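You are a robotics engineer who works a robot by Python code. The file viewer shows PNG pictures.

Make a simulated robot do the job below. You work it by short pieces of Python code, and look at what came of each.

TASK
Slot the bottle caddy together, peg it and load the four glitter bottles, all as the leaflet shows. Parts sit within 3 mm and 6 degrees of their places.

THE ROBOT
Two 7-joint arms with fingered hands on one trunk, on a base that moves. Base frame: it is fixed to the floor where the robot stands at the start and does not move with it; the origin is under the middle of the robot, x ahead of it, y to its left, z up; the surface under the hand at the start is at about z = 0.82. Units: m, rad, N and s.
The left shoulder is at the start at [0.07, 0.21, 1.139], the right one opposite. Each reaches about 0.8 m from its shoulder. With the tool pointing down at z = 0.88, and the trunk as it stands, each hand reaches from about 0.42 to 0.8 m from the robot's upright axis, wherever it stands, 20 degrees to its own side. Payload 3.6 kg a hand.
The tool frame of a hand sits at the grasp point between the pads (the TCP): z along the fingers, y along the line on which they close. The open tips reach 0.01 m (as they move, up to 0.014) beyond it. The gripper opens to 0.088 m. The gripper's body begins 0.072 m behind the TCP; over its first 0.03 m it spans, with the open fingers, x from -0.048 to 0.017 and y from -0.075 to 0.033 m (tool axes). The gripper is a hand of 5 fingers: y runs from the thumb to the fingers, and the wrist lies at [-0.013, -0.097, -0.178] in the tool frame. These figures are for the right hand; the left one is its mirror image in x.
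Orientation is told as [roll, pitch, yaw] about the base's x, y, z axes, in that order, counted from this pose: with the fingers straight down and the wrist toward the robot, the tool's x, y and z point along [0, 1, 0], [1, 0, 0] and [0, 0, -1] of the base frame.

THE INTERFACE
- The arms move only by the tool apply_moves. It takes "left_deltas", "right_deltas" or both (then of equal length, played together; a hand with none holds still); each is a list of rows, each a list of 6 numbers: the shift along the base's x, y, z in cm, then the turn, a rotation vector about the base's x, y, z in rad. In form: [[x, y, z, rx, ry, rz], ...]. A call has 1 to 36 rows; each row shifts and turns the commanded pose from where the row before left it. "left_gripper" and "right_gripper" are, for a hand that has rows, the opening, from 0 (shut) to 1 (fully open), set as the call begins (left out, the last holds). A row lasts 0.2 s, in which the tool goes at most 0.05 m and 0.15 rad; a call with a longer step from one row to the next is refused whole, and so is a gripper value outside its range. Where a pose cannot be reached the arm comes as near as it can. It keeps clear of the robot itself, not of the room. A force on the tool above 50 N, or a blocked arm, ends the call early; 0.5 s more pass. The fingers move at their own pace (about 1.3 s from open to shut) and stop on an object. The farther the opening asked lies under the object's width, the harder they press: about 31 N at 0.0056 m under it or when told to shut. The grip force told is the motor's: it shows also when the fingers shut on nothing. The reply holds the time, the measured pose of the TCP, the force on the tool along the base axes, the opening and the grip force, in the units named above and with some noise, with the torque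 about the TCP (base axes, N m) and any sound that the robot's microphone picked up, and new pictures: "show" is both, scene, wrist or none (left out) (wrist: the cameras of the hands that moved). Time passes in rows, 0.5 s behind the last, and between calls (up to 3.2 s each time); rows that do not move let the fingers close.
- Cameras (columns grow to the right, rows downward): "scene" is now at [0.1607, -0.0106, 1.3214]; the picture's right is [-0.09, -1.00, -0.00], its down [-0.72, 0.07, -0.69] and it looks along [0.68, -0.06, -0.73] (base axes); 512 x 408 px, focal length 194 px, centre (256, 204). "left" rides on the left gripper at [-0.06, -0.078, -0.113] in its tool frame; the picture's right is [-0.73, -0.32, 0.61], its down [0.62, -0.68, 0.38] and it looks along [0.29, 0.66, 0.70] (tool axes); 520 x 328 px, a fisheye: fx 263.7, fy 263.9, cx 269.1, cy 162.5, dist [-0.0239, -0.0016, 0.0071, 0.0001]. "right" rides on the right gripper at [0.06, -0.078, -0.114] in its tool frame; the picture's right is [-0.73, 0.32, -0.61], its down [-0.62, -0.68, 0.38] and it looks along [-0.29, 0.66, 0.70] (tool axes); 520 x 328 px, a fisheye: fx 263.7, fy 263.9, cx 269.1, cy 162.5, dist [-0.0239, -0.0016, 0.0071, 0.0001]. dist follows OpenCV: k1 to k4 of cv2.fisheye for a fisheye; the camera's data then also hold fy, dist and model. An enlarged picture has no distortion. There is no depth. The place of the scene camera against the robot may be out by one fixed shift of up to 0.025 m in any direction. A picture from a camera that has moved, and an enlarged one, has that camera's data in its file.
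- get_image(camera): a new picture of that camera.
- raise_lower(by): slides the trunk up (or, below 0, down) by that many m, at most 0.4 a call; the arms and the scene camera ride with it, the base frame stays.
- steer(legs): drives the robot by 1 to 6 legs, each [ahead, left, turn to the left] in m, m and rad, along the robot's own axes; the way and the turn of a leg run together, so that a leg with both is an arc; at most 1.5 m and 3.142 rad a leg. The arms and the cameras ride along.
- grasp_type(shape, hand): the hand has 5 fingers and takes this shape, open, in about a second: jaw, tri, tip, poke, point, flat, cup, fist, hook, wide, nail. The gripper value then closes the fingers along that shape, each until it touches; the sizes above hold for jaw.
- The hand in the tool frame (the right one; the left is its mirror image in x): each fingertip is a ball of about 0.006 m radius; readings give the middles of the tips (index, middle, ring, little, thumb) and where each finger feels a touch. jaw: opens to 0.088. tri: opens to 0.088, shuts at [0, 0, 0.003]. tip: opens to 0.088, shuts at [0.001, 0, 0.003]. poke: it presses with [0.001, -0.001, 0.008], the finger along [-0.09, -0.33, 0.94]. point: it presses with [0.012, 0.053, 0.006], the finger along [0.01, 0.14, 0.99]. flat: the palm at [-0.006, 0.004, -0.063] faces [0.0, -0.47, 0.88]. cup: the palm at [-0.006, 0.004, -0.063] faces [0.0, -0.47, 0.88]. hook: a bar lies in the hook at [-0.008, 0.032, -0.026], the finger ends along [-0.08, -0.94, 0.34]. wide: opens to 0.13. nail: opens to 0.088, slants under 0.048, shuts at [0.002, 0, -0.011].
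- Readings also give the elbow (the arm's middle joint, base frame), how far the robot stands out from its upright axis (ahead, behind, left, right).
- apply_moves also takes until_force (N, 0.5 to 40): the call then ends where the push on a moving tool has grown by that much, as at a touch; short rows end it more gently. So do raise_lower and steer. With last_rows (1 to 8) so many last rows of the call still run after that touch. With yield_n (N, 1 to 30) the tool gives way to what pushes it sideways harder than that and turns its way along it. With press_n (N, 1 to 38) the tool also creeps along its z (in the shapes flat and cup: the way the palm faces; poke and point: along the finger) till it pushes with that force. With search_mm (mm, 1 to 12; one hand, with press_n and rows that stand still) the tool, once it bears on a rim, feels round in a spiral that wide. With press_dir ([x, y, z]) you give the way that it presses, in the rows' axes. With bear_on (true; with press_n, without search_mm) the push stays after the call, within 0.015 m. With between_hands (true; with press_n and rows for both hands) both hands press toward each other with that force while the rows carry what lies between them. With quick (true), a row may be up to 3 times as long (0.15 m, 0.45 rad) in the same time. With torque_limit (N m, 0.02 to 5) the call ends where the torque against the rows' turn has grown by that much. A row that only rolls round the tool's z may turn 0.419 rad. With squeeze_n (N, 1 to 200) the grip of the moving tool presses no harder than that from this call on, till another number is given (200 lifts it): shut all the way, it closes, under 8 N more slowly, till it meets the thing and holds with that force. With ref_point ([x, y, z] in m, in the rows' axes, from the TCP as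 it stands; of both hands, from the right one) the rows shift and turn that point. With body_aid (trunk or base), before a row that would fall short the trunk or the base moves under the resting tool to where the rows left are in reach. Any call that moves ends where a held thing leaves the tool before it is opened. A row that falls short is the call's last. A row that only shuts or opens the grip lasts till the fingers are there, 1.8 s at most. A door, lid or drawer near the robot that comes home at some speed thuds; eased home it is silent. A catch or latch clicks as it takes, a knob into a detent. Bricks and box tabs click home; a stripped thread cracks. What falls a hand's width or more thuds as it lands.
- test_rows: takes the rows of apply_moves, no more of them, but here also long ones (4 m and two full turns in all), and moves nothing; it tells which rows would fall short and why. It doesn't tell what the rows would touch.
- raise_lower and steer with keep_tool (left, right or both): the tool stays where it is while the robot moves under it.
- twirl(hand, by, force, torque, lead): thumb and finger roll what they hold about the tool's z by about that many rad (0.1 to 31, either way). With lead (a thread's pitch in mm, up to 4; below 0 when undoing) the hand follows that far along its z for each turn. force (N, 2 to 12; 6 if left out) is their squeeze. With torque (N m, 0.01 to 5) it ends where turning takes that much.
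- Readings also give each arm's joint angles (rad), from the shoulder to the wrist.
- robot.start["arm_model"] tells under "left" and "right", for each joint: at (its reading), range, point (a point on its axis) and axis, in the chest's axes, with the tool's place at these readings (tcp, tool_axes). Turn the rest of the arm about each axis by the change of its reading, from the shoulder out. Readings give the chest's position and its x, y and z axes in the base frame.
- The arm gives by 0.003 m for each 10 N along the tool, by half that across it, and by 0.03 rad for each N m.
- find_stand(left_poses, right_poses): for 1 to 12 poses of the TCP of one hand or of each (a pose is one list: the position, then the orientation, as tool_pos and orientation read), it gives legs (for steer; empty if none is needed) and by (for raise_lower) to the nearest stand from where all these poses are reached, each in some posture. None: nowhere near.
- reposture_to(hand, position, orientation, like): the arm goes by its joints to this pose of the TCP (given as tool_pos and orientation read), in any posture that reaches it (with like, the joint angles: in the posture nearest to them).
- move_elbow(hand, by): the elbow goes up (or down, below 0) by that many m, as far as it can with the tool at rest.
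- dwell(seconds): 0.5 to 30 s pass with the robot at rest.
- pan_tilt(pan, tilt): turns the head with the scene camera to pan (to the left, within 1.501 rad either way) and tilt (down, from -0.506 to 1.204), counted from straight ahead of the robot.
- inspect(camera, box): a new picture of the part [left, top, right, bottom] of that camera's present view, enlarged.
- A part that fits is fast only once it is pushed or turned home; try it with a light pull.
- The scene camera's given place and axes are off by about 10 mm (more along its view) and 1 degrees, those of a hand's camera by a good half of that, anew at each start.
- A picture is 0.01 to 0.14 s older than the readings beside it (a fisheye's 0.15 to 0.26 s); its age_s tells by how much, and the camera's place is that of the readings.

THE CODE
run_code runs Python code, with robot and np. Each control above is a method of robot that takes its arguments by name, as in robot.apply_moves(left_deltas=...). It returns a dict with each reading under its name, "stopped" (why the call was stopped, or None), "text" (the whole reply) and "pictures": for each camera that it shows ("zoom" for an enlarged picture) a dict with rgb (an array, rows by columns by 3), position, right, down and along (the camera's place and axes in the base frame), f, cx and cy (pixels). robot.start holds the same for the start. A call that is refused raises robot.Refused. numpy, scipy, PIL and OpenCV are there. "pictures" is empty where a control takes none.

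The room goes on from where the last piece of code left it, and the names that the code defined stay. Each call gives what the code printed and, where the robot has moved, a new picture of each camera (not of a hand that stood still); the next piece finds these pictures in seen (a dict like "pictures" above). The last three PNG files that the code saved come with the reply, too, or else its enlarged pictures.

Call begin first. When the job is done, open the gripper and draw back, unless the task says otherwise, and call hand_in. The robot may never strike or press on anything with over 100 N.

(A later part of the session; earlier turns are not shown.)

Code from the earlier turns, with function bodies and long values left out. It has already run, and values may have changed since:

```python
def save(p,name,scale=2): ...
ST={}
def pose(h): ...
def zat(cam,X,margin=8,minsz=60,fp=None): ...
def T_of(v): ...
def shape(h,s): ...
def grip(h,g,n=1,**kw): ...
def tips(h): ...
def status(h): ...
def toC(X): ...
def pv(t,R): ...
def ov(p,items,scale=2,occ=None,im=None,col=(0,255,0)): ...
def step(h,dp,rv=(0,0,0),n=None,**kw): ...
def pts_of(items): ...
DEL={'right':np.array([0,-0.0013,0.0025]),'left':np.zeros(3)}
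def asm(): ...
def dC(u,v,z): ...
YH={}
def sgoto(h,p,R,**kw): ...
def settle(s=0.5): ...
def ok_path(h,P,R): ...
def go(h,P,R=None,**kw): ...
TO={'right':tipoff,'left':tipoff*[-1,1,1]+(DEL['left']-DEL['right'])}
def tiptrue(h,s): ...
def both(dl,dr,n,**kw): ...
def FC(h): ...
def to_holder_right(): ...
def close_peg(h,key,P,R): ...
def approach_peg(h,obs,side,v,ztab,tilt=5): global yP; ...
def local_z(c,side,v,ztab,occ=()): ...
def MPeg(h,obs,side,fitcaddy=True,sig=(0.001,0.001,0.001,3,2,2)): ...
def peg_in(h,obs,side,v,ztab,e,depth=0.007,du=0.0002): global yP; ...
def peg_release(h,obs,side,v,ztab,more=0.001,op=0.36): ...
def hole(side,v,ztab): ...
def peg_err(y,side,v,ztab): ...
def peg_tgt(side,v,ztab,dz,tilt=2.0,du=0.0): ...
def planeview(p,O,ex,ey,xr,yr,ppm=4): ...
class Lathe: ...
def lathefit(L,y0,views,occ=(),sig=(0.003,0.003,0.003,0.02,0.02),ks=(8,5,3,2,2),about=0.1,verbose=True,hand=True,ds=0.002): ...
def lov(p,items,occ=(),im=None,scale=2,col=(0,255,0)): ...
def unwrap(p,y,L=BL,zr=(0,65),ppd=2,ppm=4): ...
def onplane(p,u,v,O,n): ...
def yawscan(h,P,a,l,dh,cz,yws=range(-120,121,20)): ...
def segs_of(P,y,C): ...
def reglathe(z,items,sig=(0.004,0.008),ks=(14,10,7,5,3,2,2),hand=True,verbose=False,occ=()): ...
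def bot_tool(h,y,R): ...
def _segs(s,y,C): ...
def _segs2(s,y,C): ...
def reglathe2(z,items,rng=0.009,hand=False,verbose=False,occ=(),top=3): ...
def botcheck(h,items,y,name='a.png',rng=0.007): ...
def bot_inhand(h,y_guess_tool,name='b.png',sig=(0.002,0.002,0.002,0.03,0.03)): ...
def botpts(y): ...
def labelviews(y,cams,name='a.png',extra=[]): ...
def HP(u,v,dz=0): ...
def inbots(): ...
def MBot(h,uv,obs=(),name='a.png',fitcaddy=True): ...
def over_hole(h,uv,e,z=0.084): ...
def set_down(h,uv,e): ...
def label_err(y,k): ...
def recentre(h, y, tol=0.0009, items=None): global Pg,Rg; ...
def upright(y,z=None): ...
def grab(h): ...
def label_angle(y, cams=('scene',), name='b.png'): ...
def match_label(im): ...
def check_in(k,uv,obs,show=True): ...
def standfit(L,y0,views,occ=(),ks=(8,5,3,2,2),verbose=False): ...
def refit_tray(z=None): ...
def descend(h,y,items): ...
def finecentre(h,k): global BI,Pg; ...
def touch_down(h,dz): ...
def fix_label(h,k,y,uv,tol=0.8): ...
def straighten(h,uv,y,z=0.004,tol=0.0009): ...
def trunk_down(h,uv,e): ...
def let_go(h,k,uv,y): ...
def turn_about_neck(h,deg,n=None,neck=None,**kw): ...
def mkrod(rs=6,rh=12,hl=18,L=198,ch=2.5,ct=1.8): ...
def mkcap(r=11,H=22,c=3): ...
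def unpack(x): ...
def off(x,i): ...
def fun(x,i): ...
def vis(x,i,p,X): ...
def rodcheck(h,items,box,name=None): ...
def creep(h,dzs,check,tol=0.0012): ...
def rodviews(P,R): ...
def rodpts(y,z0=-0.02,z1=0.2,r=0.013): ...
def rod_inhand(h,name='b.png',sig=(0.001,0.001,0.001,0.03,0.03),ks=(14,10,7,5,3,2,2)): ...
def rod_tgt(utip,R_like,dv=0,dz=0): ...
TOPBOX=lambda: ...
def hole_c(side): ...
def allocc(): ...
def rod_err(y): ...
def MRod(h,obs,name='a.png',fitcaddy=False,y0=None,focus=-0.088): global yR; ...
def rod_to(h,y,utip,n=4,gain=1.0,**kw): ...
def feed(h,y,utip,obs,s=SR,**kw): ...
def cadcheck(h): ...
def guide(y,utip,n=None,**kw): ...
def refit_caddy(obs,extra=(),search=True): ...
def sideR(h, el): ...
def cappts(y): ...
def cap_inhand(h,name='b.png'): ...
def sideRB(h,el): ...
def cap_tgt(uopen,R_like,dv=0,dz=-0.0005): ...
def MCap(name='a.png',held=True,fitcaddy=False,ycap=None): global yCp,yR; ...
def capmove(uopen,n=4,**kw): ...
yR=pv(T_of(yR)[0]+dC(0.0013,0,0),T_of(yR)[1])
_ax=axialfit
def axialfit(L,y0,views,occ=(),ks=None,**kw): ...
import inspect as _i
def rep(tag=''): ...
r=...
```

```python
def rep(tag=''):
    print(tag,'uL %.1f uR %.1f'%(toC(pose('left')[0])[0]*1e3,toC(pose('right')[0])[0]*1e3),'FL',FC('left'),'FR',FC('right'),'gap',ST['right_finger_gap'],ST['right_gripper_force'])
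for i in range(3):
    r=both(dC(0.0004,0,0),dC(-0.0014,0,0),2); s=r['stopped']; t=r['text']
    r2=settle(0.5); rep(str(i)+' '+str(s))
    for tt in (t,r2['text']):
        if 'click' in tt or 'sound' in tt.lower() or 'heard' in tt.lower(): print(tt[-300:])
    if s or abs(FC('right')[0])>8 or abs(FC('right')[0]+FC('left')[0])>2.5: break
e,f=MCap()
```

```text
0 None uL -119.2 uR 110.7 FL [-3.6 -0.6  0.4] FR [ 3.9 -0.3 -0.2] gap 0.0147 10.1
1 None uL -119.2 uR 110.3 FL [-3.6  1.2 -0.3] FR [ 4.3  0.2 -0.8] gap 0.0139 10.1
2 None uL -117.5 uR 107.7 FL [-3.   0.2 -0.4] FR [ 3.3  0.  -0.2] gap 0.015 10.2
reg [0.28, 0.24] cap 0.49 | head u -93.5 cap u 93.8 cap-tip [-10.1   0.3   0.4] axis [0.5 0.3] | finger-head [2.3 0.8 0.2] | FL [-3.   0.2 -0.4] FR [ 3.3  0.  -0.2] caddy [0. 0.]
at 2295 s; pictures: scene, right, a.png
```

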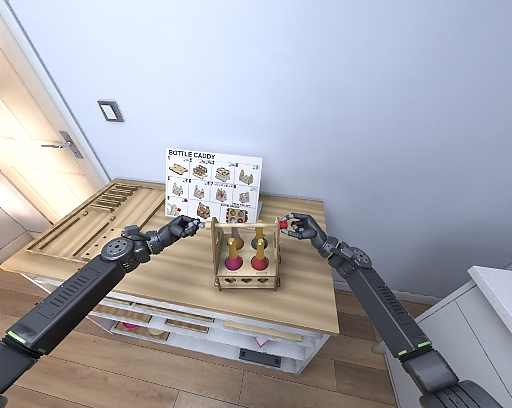

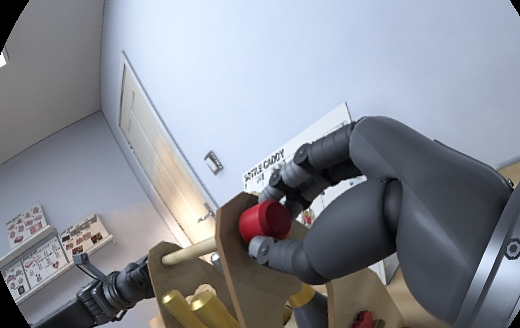

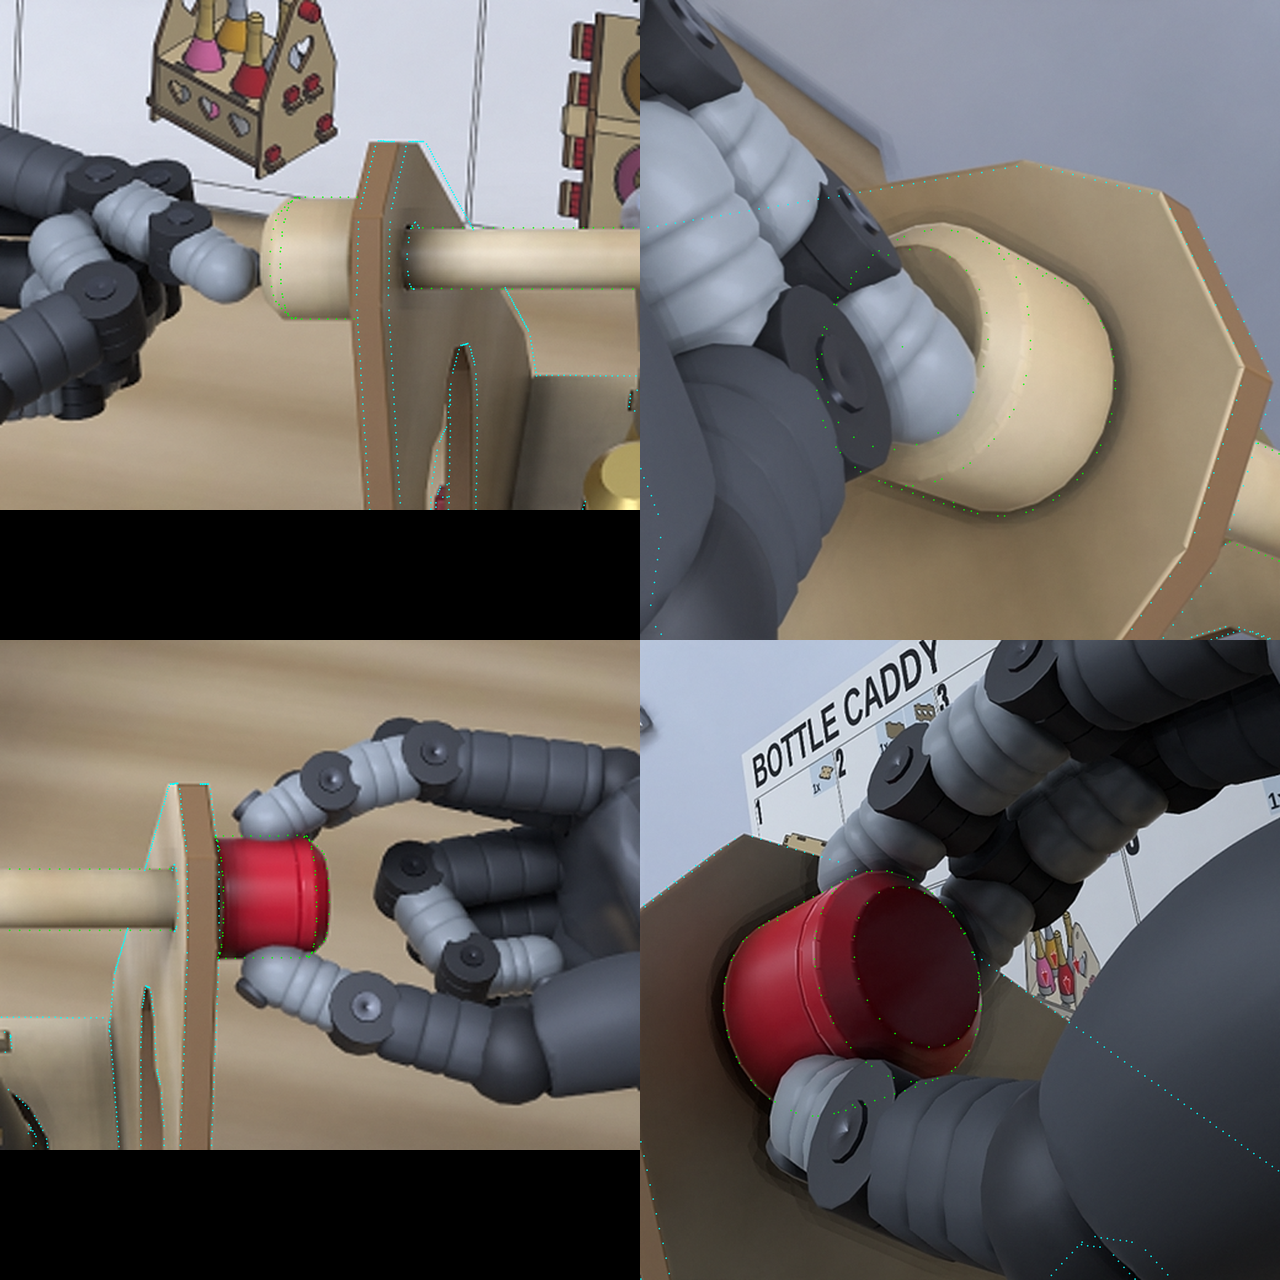

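```python
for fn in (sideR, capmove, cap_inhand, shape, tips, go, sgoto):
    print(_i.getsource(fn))
r=step('right',dC(0.0008,0,0),n=1); 
r=step('left',dC(-0.02,0,0),n=4); settle(0.5); rep()
p=robot.get_image('scene')['pictures']['scene']
def bp(p,x,y,z):
    d=np.array(p['right'])*(x-p['cx'])/p['f']+np.array(p['down'])*(y-p['cy'])/p['f']+np.array(p['along']); o=np.array(p['position']); return o+d*(z-o[2])/d[2]
for xy in ((165,214),(256,222)): print('leaflet foot',np.round(toC(bp(p,*xy,0.835)),3))
print(tips('left'),tips('right'))
```

```text
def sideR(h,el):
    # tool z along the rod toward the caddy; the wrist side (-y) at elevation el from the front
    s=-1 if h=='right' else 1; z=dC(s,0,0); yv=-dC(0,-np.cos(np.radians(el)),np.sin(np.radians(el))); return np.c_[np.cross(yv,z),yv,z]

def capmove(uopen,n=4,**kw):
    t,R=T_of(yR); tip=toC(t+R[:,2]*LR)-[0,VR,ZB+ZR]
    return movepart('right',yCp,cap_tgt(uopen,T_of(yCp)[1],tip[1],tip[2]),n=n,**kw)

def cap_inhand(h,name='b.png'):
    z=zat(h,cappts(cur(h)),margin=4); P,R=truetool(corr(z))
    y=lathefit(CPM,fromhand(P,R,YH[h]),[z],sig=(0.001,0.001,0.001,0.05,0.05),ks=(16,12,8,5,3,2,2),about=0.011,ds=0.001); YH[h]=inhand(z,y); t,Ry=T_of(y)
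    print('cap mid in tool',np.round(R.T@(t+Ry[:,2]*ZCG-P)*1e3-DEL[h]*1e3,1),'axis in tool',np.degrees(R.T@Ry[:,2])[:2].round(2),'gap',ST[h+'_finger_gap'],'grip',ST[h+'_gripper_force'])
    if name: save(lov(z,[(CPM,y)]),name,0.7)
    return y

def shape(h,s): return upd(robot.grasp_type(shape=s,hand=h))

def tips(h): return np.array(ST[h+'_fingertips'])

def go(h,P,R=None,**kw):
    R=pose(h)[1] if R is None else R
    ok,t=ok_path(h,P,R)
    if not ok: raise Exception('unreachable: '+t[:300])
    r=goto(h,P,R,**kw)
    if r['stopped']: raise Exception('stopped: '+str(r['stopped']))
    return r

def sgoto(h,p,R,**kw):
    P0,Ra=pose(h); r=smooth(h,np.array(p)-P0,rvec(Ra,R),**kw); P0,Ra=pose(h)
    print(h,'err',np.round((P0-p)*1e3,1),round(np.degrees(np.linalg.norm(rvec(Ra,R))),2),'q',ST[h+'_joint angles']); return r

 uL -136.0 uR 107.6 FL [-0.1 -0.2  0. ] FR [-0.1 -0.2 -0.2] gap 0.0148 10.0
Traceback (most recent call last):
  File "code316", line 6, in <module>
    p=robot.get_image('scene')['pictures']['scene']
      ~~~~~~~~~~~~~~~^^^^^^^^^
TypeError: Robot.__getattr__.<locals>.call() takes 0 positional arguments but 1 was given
at 2298 s; pictures: scene, left
```

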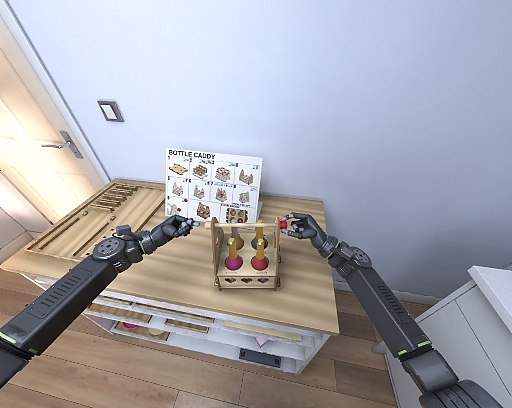

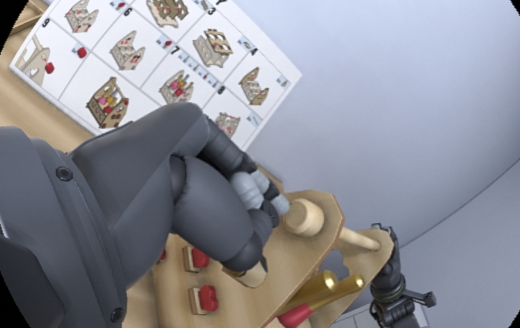

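```python
p=robot.get_image(camera='scene')['pictures']['scene']
def bp(p,x,y,z):
    d=np.array(p['right'])*(x-p['cx'])/p['f']+np.array(p['down'])*(y-p['cy'])/p['f']+np.array(p['along']); o=np.array(p['position']); return o+d*(z-o[2])/d[2]
for xy in ((165,214),(256,222)): print('leaflet foot',np.round(toC(bp(p,*xy,0.835)),3))
print(tips('left'),tips('right'))
PL,RL=pose('left'); PR,RR=pose('right')
print('L',np.round(toC(PL)*1e3,1),'R',np.round(toC(PR)*1e3,1),DEL)
for el in (-22,-10,5):
    print(el,ok_path('left',PL+dC(-0.02,0,0),sideR('left',el))[0], ok_path('left',PL+dC(0.03,0,0),sideR('left',el))[0])
print(YH['right'], TO)
print(ST['left_joint angles'],ST['left_elbow'])
```

```text
leaflet foot [-0.402  0.255  0.835]
leaflet foot [0.027 0.204 0.835]
[[-0.0013 -0.001   0.0021]
 [ 0.008  -0.0034 -0.0393]
 [ 0.0208 -0.0063 -0.0463]
 [ 0.0302 -0.0073 -0.0514]
 [-0.0048 -0.0031 -0.0345]] [[ 0.007   0.0129  0.0022]
 [-0.008   0.0106  0.0036]
 [-0.0215 -0.0037 -0.055 ]
 [-0.0308 -0.0047 -0.0587]
 [-0.0012 -0.0159  0.0024]]
L [-136.    -1.5 1047.1] R [ 107.6    0.1 1047.3] {'right': array([ 0.    , -0.0013,  0.0025]), 'left': array([ 0.003 , -0.0002,  0.003 ])}
-22 True True
-10 True True
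5 True True
[ 0.0023 -0.0021  0.0166 -1.227  -2.8878 -0.0617] {'right': array([ 0.001 , -0.002 ,  0.0105]), 'left': array([ 0.002 , -0.0009,  0.011 ])}
[0.384, 0.754, -0.517, 1.492, 2.36, -0.616, 0.077] [0.2032, -0.2865, 1.0765]
at 2298 s; pictures: scene
```

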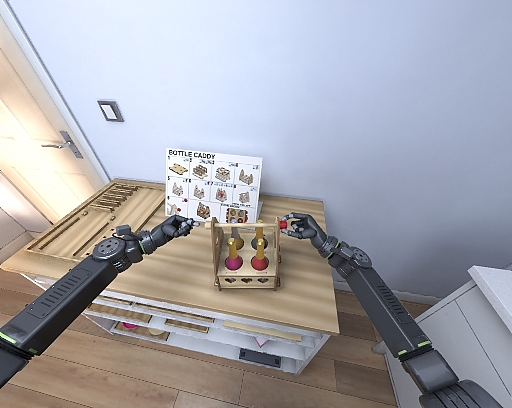

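```python
step('left',dC(-0.025,0,0),n=3)
shape('left','tri'); grip('left',0.45,n=4); settle(0.5)
print(tips('left'))
PL,RL=pose('left'); u=toC(PL)[0]
r=step('left',dC(-0.113-u,0.0003,-0.0002),n=10,until_force=2); print(r['stopped']); settle(0.6); rep()
e,f=MCap()
```

```text
[[-0.0071  0.0261  0.0029]
 [ 0.0068  0.0259  0.0031]
 [ 0.021  -0.0068 -0.0468]
 [ 0.0302 -0.0073 -0.0514]
 [ 0.0003 -0.0259  0.0029]]
None
 uL -113.7 uR 107.7 FL [-0.2  0.4  0.4] FR [-0.1 -0.4  0.4] gap 0.0152 10.5
reg [0.29, 0.26] cap 0.46 | head u -94.3 cap u 93.0 cap-tip [-9.9  0.3  0.2] axis [0.7 0.4] | finger-head [7.5 0.7 0.4] | FL [-0.2  0.4  0.4] FR [-0.1 -0.4  0.4] caddy [0. 0.]
at 2306 s; pictures: scene, left, a.png
```

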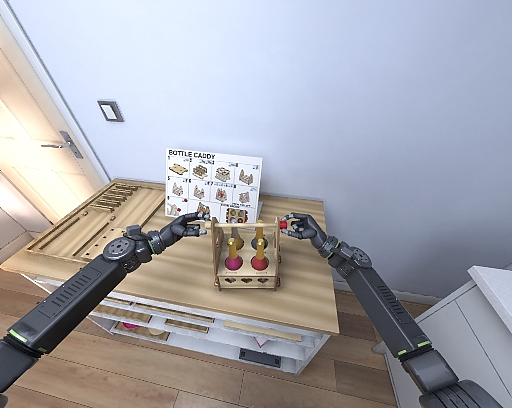

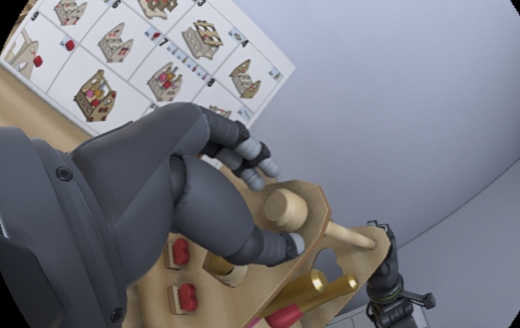

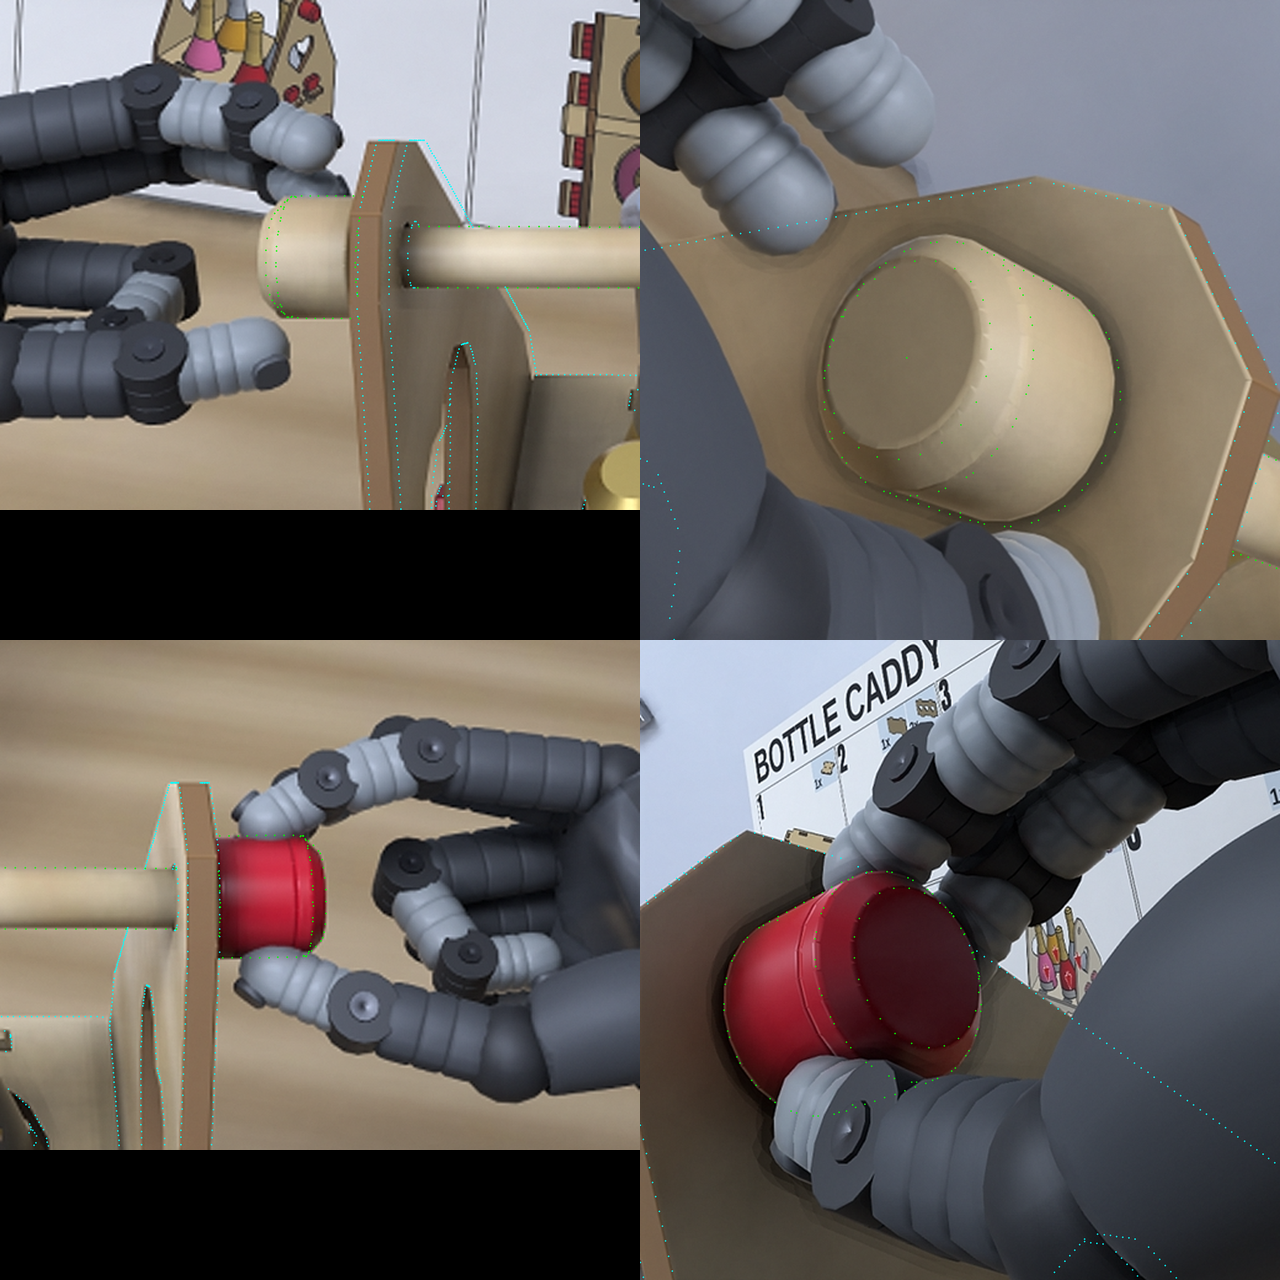

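```python
t,R=T_of(yR); yR=pv(t+dC(-0.003,0,0),R)
r=step('left',dC(0.0032,-0.0004,-0.0003),n=2,until_force=2); print(r['stopped'])
grip('left',0.30,n=2); settle(0.5); rep()
r=grip('left',0,n=1,squeeze_n=6); settle(0.8); rep(); status('left')
e,f=MCap()
```

```text
None
 uL -110.2 uR 107.7 FL [0.  0.3 0.1] FR [ 0.1  0.  -0.6] gap 0.0152 10.2
 uL -110.1 uR 107.6 FL [ 0.3 -0.6  0.4] FR [-0.5  0.1 -0.4] gap 0.0152 9.8
left pos [ 0.6569 -0.4091  1.0467] ori [-89.7   5.2  20.2] F [-0.45, -0.53, 0.42] T [-0.03, 0.03, -0.01] gap 0.0174 grip 6.0 touch [[-0.0053, 0.0116, 0.0031], [0.0045, 0.0108, 0.0035], None, None, [0.0006, -0.0108, 0.0026]]
reg [0.29, 0.24] cap 0.49 | head u -97.9 cap u 92.9 cap-tip [-6.5  0.2  0.3] axis [0.9 0.5] | finger-head [14.5  0.1  0.5] | FL [ 0.3 -0.6  0.4] FR [-0.5  0.1 -0.4] caddy [0. 0.]
at 2310 s; pictures: scene, left, a.png
```

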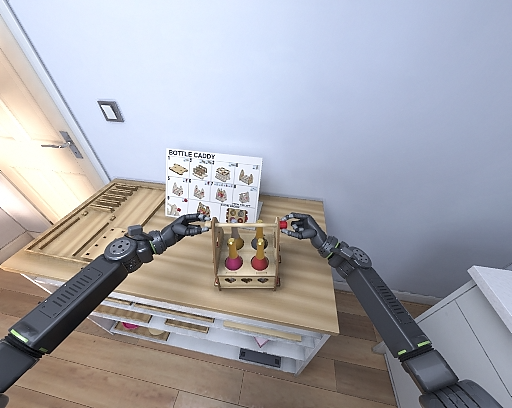

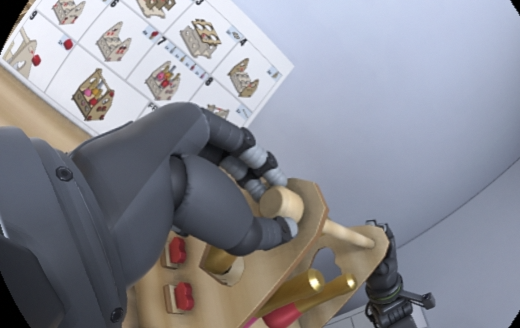

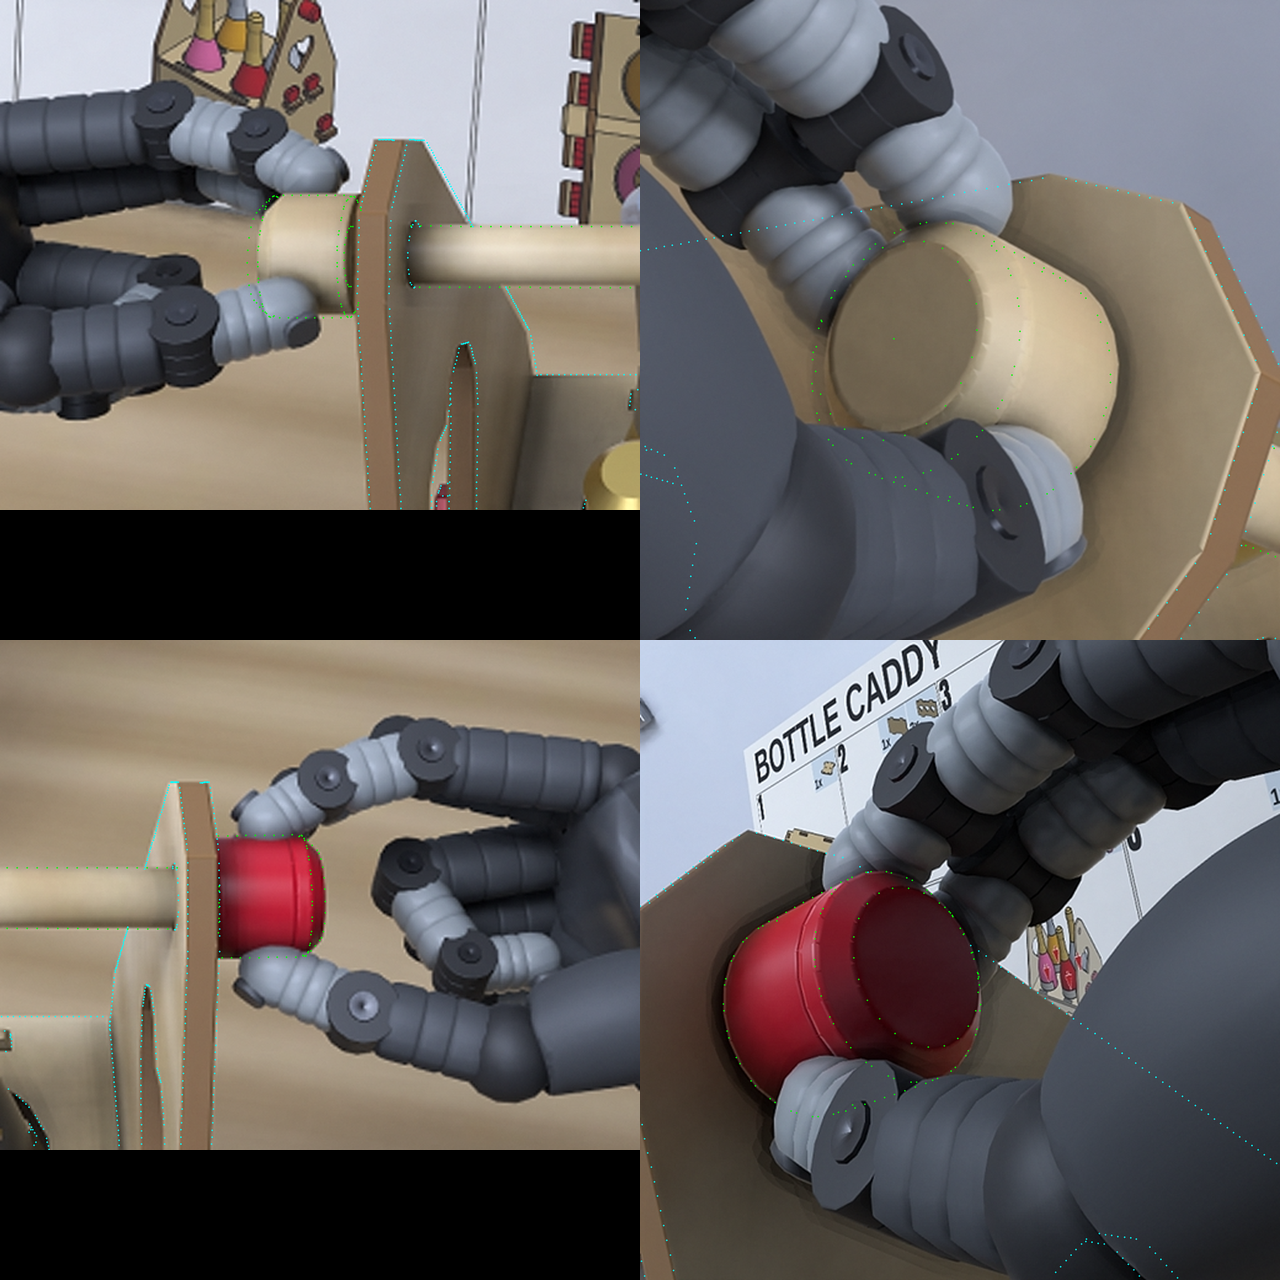

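```python
grip('left',0,n=1,squeeze_n=16); grip('right',0,n=1,squeeze_n=16); settle(0.6); rep('sq')
def push(dl,dr,k,fmax=10):
    for i in range(k):
        r=both(dC(dl,0,0),dC(-dr,0,0),2); s=r['stopped']; t=r['text']
        r2=settle(0.5); rep(str(i)+' '+str(s))
        for tt in (t,r2['text']):
            for ln in tt.split('\n'):
                if any(w in ln.lower() for w in ('click','sound','heard','microphone','snap')): print('   ',ln[-200:])
        if s or abs(FC('right')[0])>fmax or abs(FC('left')[0])>fmax or abs(FC('right')[0]+FC('left')[0])>2.5: break
push(0.0014,0.0003,3)
t,R=T_of(yR); yR=pv(t+dC(0.002,0,0),R)
e,f=MCap()
```

```text
sq uL -110.0 uR 107.6 FL [ 0.5 -0.5  1.6] FR [-0.5  0.1 -0.2] gap 0.0138 16.1
0 None uL -108.9 uR 107.9 FL [-0.2 -0.8  2.3] FR [-0.2  0.4 -0.4] gap 0.0138 16.0
1 None uL -108.4 uR 108.2 FL [-2.7 -0.6  0.7] FR [ 2.8  1.  -1. ] gap 0.0137 15.6
2 None uL -108.0 uR 108.8 FL [-5.  -0.8  2.3] FR [ 4.1  0.6 -1.1] gap 0.0137 16.1
reg [0.33, 0.28] cap 0.38 | head u -96.3 cap u 94.4 cap-tip [-6.6 -0.8  0.9] axis [ 1.  -0.6] | finger-head [14.6  0.4 -0.1] | FL [-5.  -0.8  2.3] FR [ 4.1  0.6 -1.1] caddy [0. 0.]
at 2316 s; pictures: scene, a.png
```

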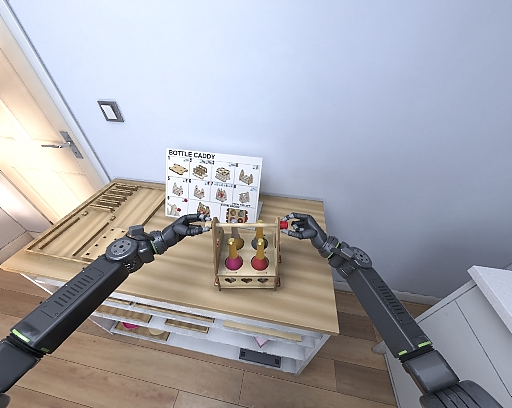

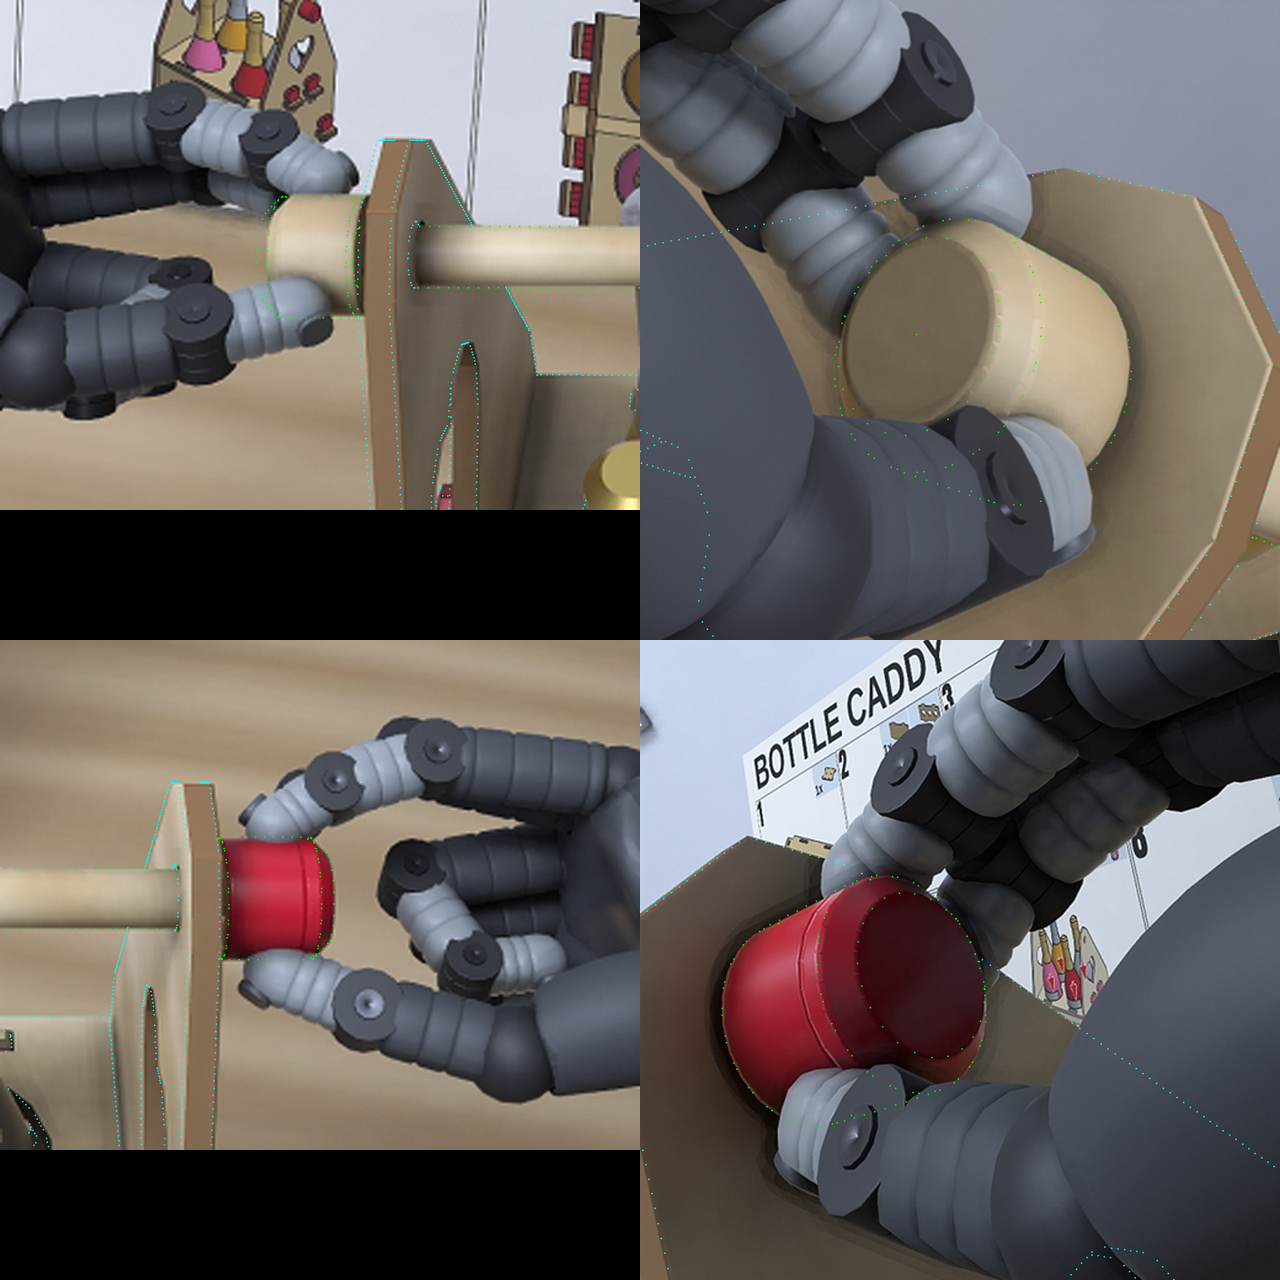

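```python
both(dC(0,-0.0001,0.0004),dC(0,0.0002,-0.0002),1); settle(0.5); rep('trim')
push(0.0008,0.0010,3,fmax=12)
e,f=MCap(); print(tips('left')[[0,1,4]],tips('right')[[0,1,4]])
```

```text
trim uL -108.0 uR 108.7 FL [-4.9  0.4  0.6] FR [ 4.   0.4 -0.8] gap 0.0137 16.1
0 None uL -108.2 uR 108.3 FL [-5.1  0.5  0.7] FR [ 4.5 -0.3 -1. ] gap 0.0138 15.8
1 None uL -107.0 uR 107.9 FL [-7.6  0.6 -0. ] FR [ 7.   0.3 -1.3] gap 0.0139 16.2
2 None uL -107.5 uR 106.5 FL [-7.8  0.3  0. ] FR [ 8.3  0.  -0.6] gap 0.0126 16.1
reg [0.3, 0.26] cap 0.42 | head u -96.5 cap u 92.9 cap-tip [-7.9 -0.3  1. ] axis [ 0.8 -0.8] | finger-head [14.9 -0.2  0.3] | FL [-7.8  0.3  0. ] FR [ 8.3  0.  -0.6] caddy [0. 0.]
[[-0.0072  0.0135  0.0026]
 [ 0.0069  0.0145  0.0029]
 [-0.0002 -0.0148  0.0015]] [[ 0.0077  0.0116  0.0027]
 [-0.0067  0.0096  0.0025]
 [ 0.0001 -0.0144  0.0029]]
at 2320 s; pictures: scene, a.png
```

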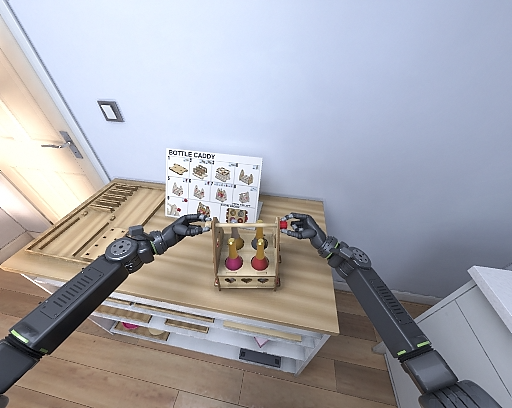

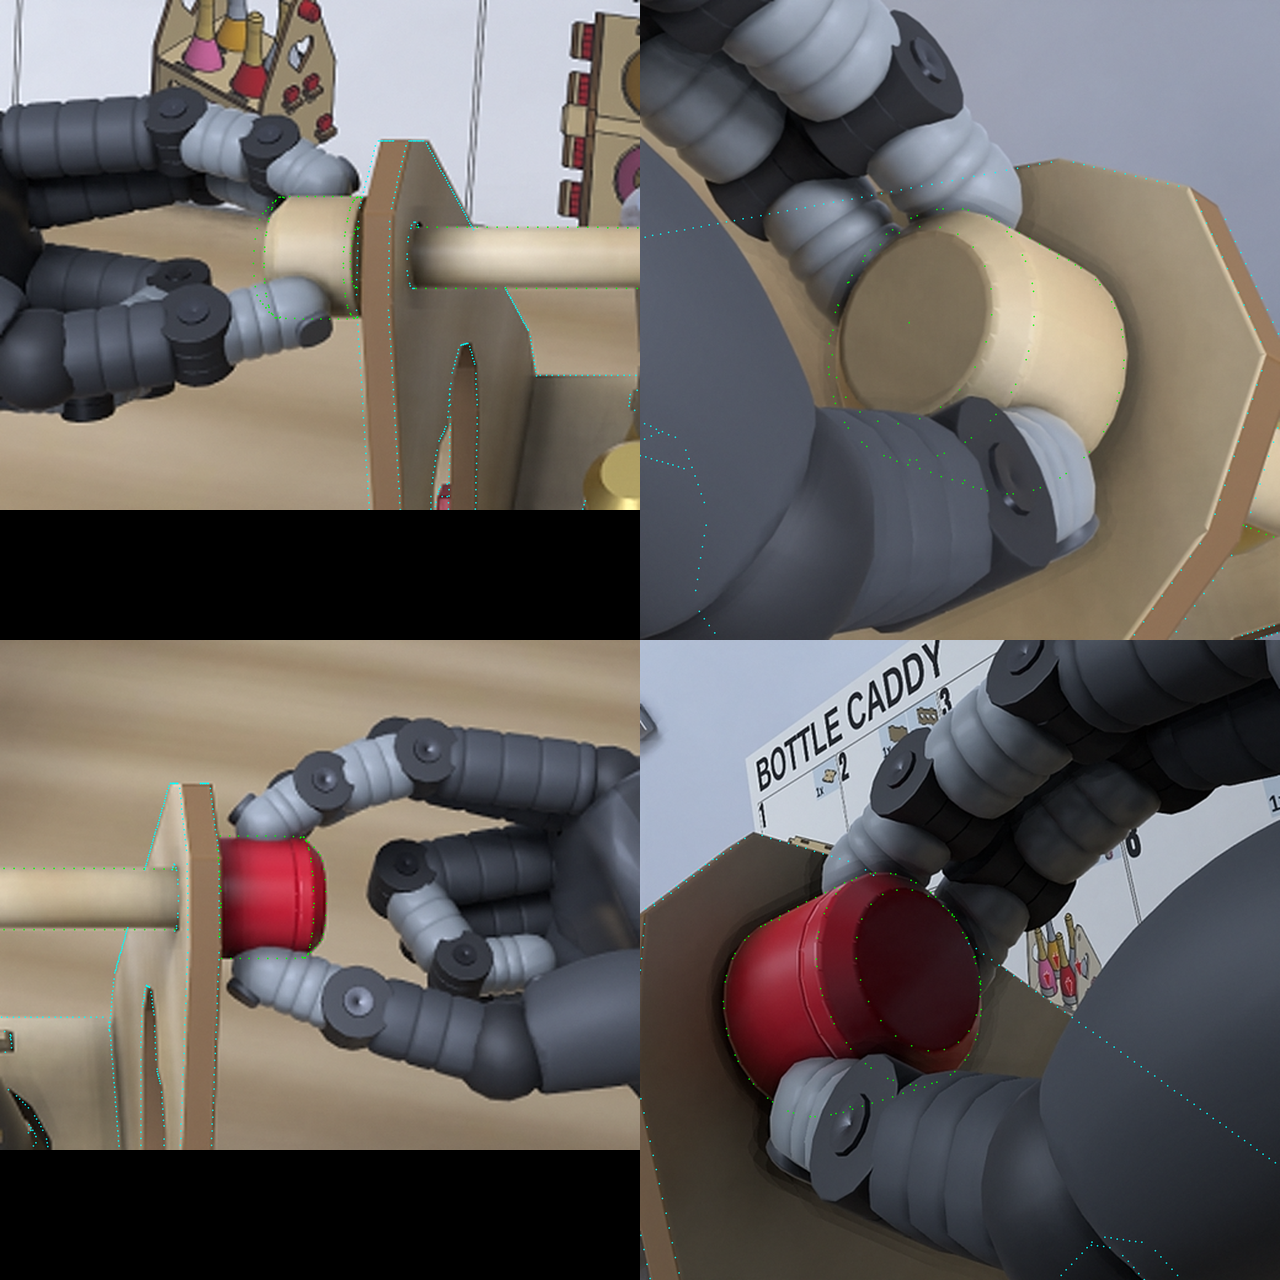

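```python
grip('left',0,n=1,squeeze_n=24); grip('right',0,n=1,squeeze_n=24); settle(0.6); rep('sq')
push(0.0012,0.0003,3,fmax=14)
t,R=T_of(yR); yR=pv(t+dC(0.0015,0,0),R)
e,f=MCap(); print(tips('left')[[0,1,4]],tips('right')[[0,1,4]])
```

```text
sq uL -106.6 uR 105.7 FL [-6.4 -1.3  2.4] FR [  6.   -0.5 -10.2] gap 0.0118 23.7
0 None uL -103.7 uR 105.3 FL [-3.2 -0.6  3.3] FR [ 2.9  4.4 -2.4] gap 0.0093 24.2
1 None uL -102.7 uR 106.3 FL [-5.5 -0.4  0.2] FR [ 5.1  1.7 -8.1] gap 0.0047 23.7
2 None uL -101.2 uR 106.8 FL [-7.2 -0.6  0. ] FR [ 6.1  1.4 -9.3] gap 0.0043 24.3
reg [0.42, 0.3] cap 0.70 | head u -94.7 cap u 92.4 cap-tip [-10.3  -1.1   0.4] axis [-3.3  3.1] | finger-head [16.8  1.  -1.2] | FL [-7.2 -0.6  0. ] FR [ 6.1  1.4 -9.3] caddy [0. 0.]
[[-0.0059  0.0151  0.0026]
 [ 0.0069  0.0134  0.0025]
 [-0.0022 -0.0143  0.0015]] [[ 0.0085  0.0116  0.0042]
 [-0.0074  0.002   0.002 ]
 [-0.0056 -0.0089  0.0017]]
at 2327 s; pictures: scene, right, left, a.png
```

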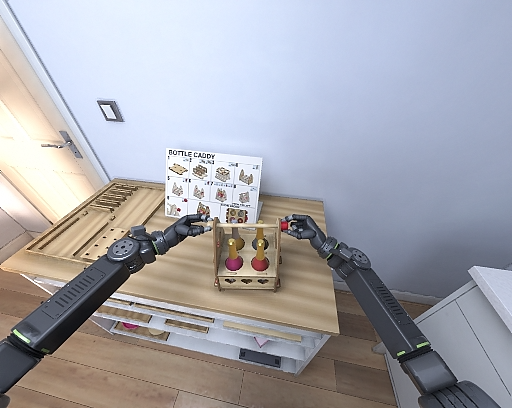

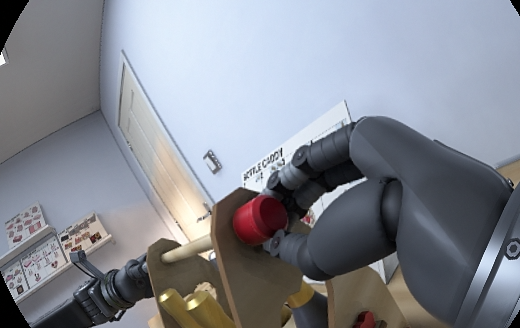

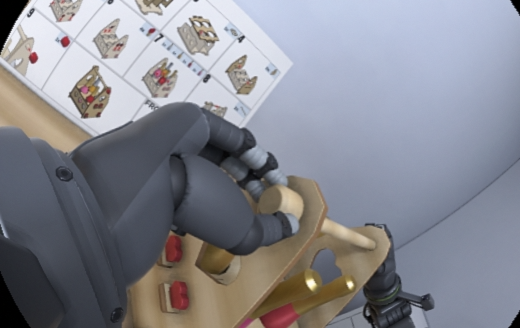

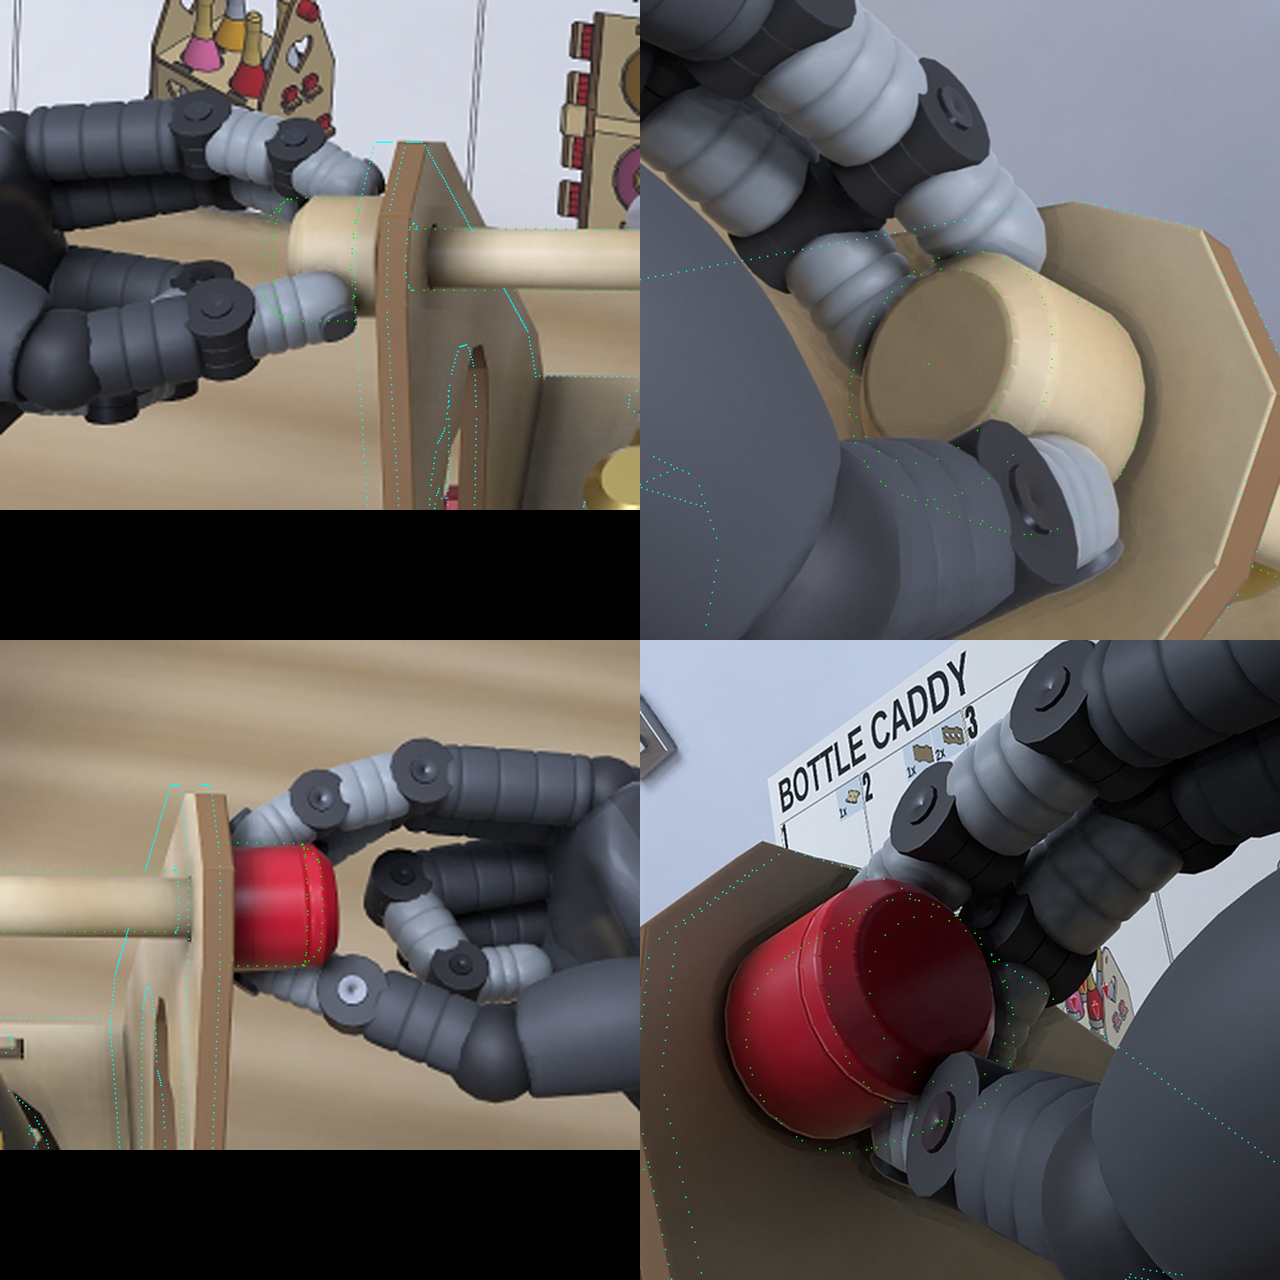

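```python
z=zat('scene',pts_of(asm()),margin=4)
save(ov(z,asm(),occ=allocc(),col=(0,255,255)),'a.png',1.0)
print(ST['text'][-900:])
```

```text
: [0.7339, -0.6119, 1.0426]
right_orientation: [1.593, -0.379, 0.319]
right_force: [3.8, -5.4, -9.3]
right_mean force: [3.4, -5.2, -9.31]
right_wrist_torque: [0.01, -0.05, 0.0]
right_finger_gap: 0.0043
right_gripper_force: 24.3
right_shape: tri
right_fingertips: [[0.0085, 0.0116, 0.0042], [-0.0074, 0.002, 0.002], [-0.0215, -0.0037, -0.055], [-0.0308, -0.0047, -0.0587], [-0.0056, -0.0089, 0.0017]]
right_touch: [[0.0067, 0.009, 0.0028], [-0.0033, 0.0003, 0.0048], -, -, [-0.0032, -0.0073, 0.0003]]
right_joint angles: [0.321, 0.374, -0.351, 1.379, 2.389, -0.719, -0.579]
right_elbow: [0.4589, -0.961, 1.0185]
trunk travel left (down, up): [-0.82, 0.12]
robot x, y, heading: [0.1769, -0.7345, 0.352]
stands out: [0.61, 0.267, 0.479, 0.382]
chest position: [0.179, -0.7308, 1.286]
chest axes: [[0.9383, 0.3459, -0.0039], [-0.3459, 0.9383, -0.0003], [0.0036, 0.0016, 1.0]]
head pan, tilt: [0.0, 0.723]
at 2327 s; pictures: a.png
```

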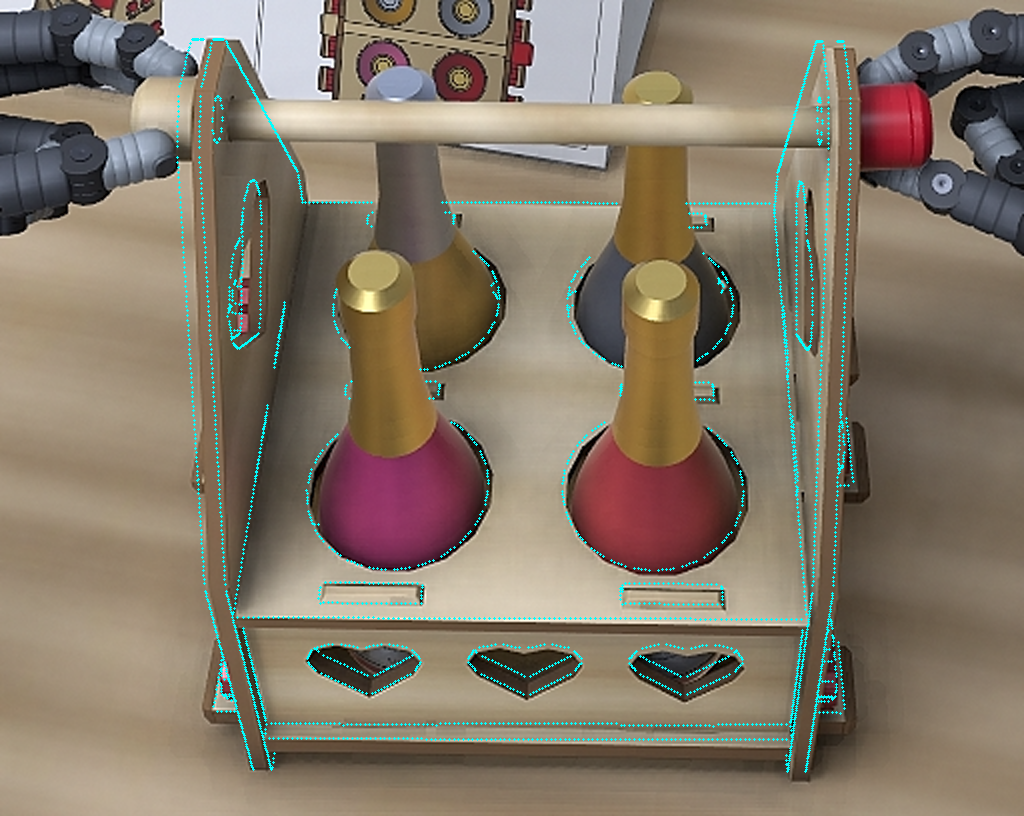

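```python
both(dC(-0.0035,0,0),dC(0.0012,0.0002,-0.0008),3); settle(0.5); rep('relax')
grip('right',0,n=1,squeeze_n=5); grip('left',0,n=1,squeeze_n=8); settle(0.5); rep('soft')
grip('right',0.2,n=2); settle(0.5); rep('0.2')
grip('right',0.42,n=3); settle(0.5); rep('open')
r=step('right',dC(0.02,0,0.0008),n=4,until_force=3); settle(0.6); rep('back '+str(r['stopped']))
z=zat('scene',pts_of(asm()),margin=4)
save(ov(z,asm(),occ=allocc(),col=(0,255,255)),'b.png',1.0)
```

```text
relax uL -105.4 uR 105.0 FL [-3.2  0.6  2.5] FR [ 2.9  1.7 -9.1] gap 0.0033 23.5
  >> heard: snap
soft uL -105.9 uR 105.2 FL [-3.9  0.7  2.7] FR [ 3.8  0.9 -5. ] gap 0.0061 4.8
0.2 uL -102.7 uR 104.5 FL [-1.   1.3  1.3] FR [ 1.2 -0.8 -2.2] gap 0.0158 0.0
open uL -102.4 uR 103.4 FL [-0.2  1.   1.2] FR [-0.1 -0.1  0. ] gap 0.0375 0.1
back None uL -102.3 uR 124.8 FL [-0.4  1.   0.1] FR [-0.  -0.1 -0.1] gap 0.0375 0.0
at 2336 s; pictures: scene, right, b.png
```

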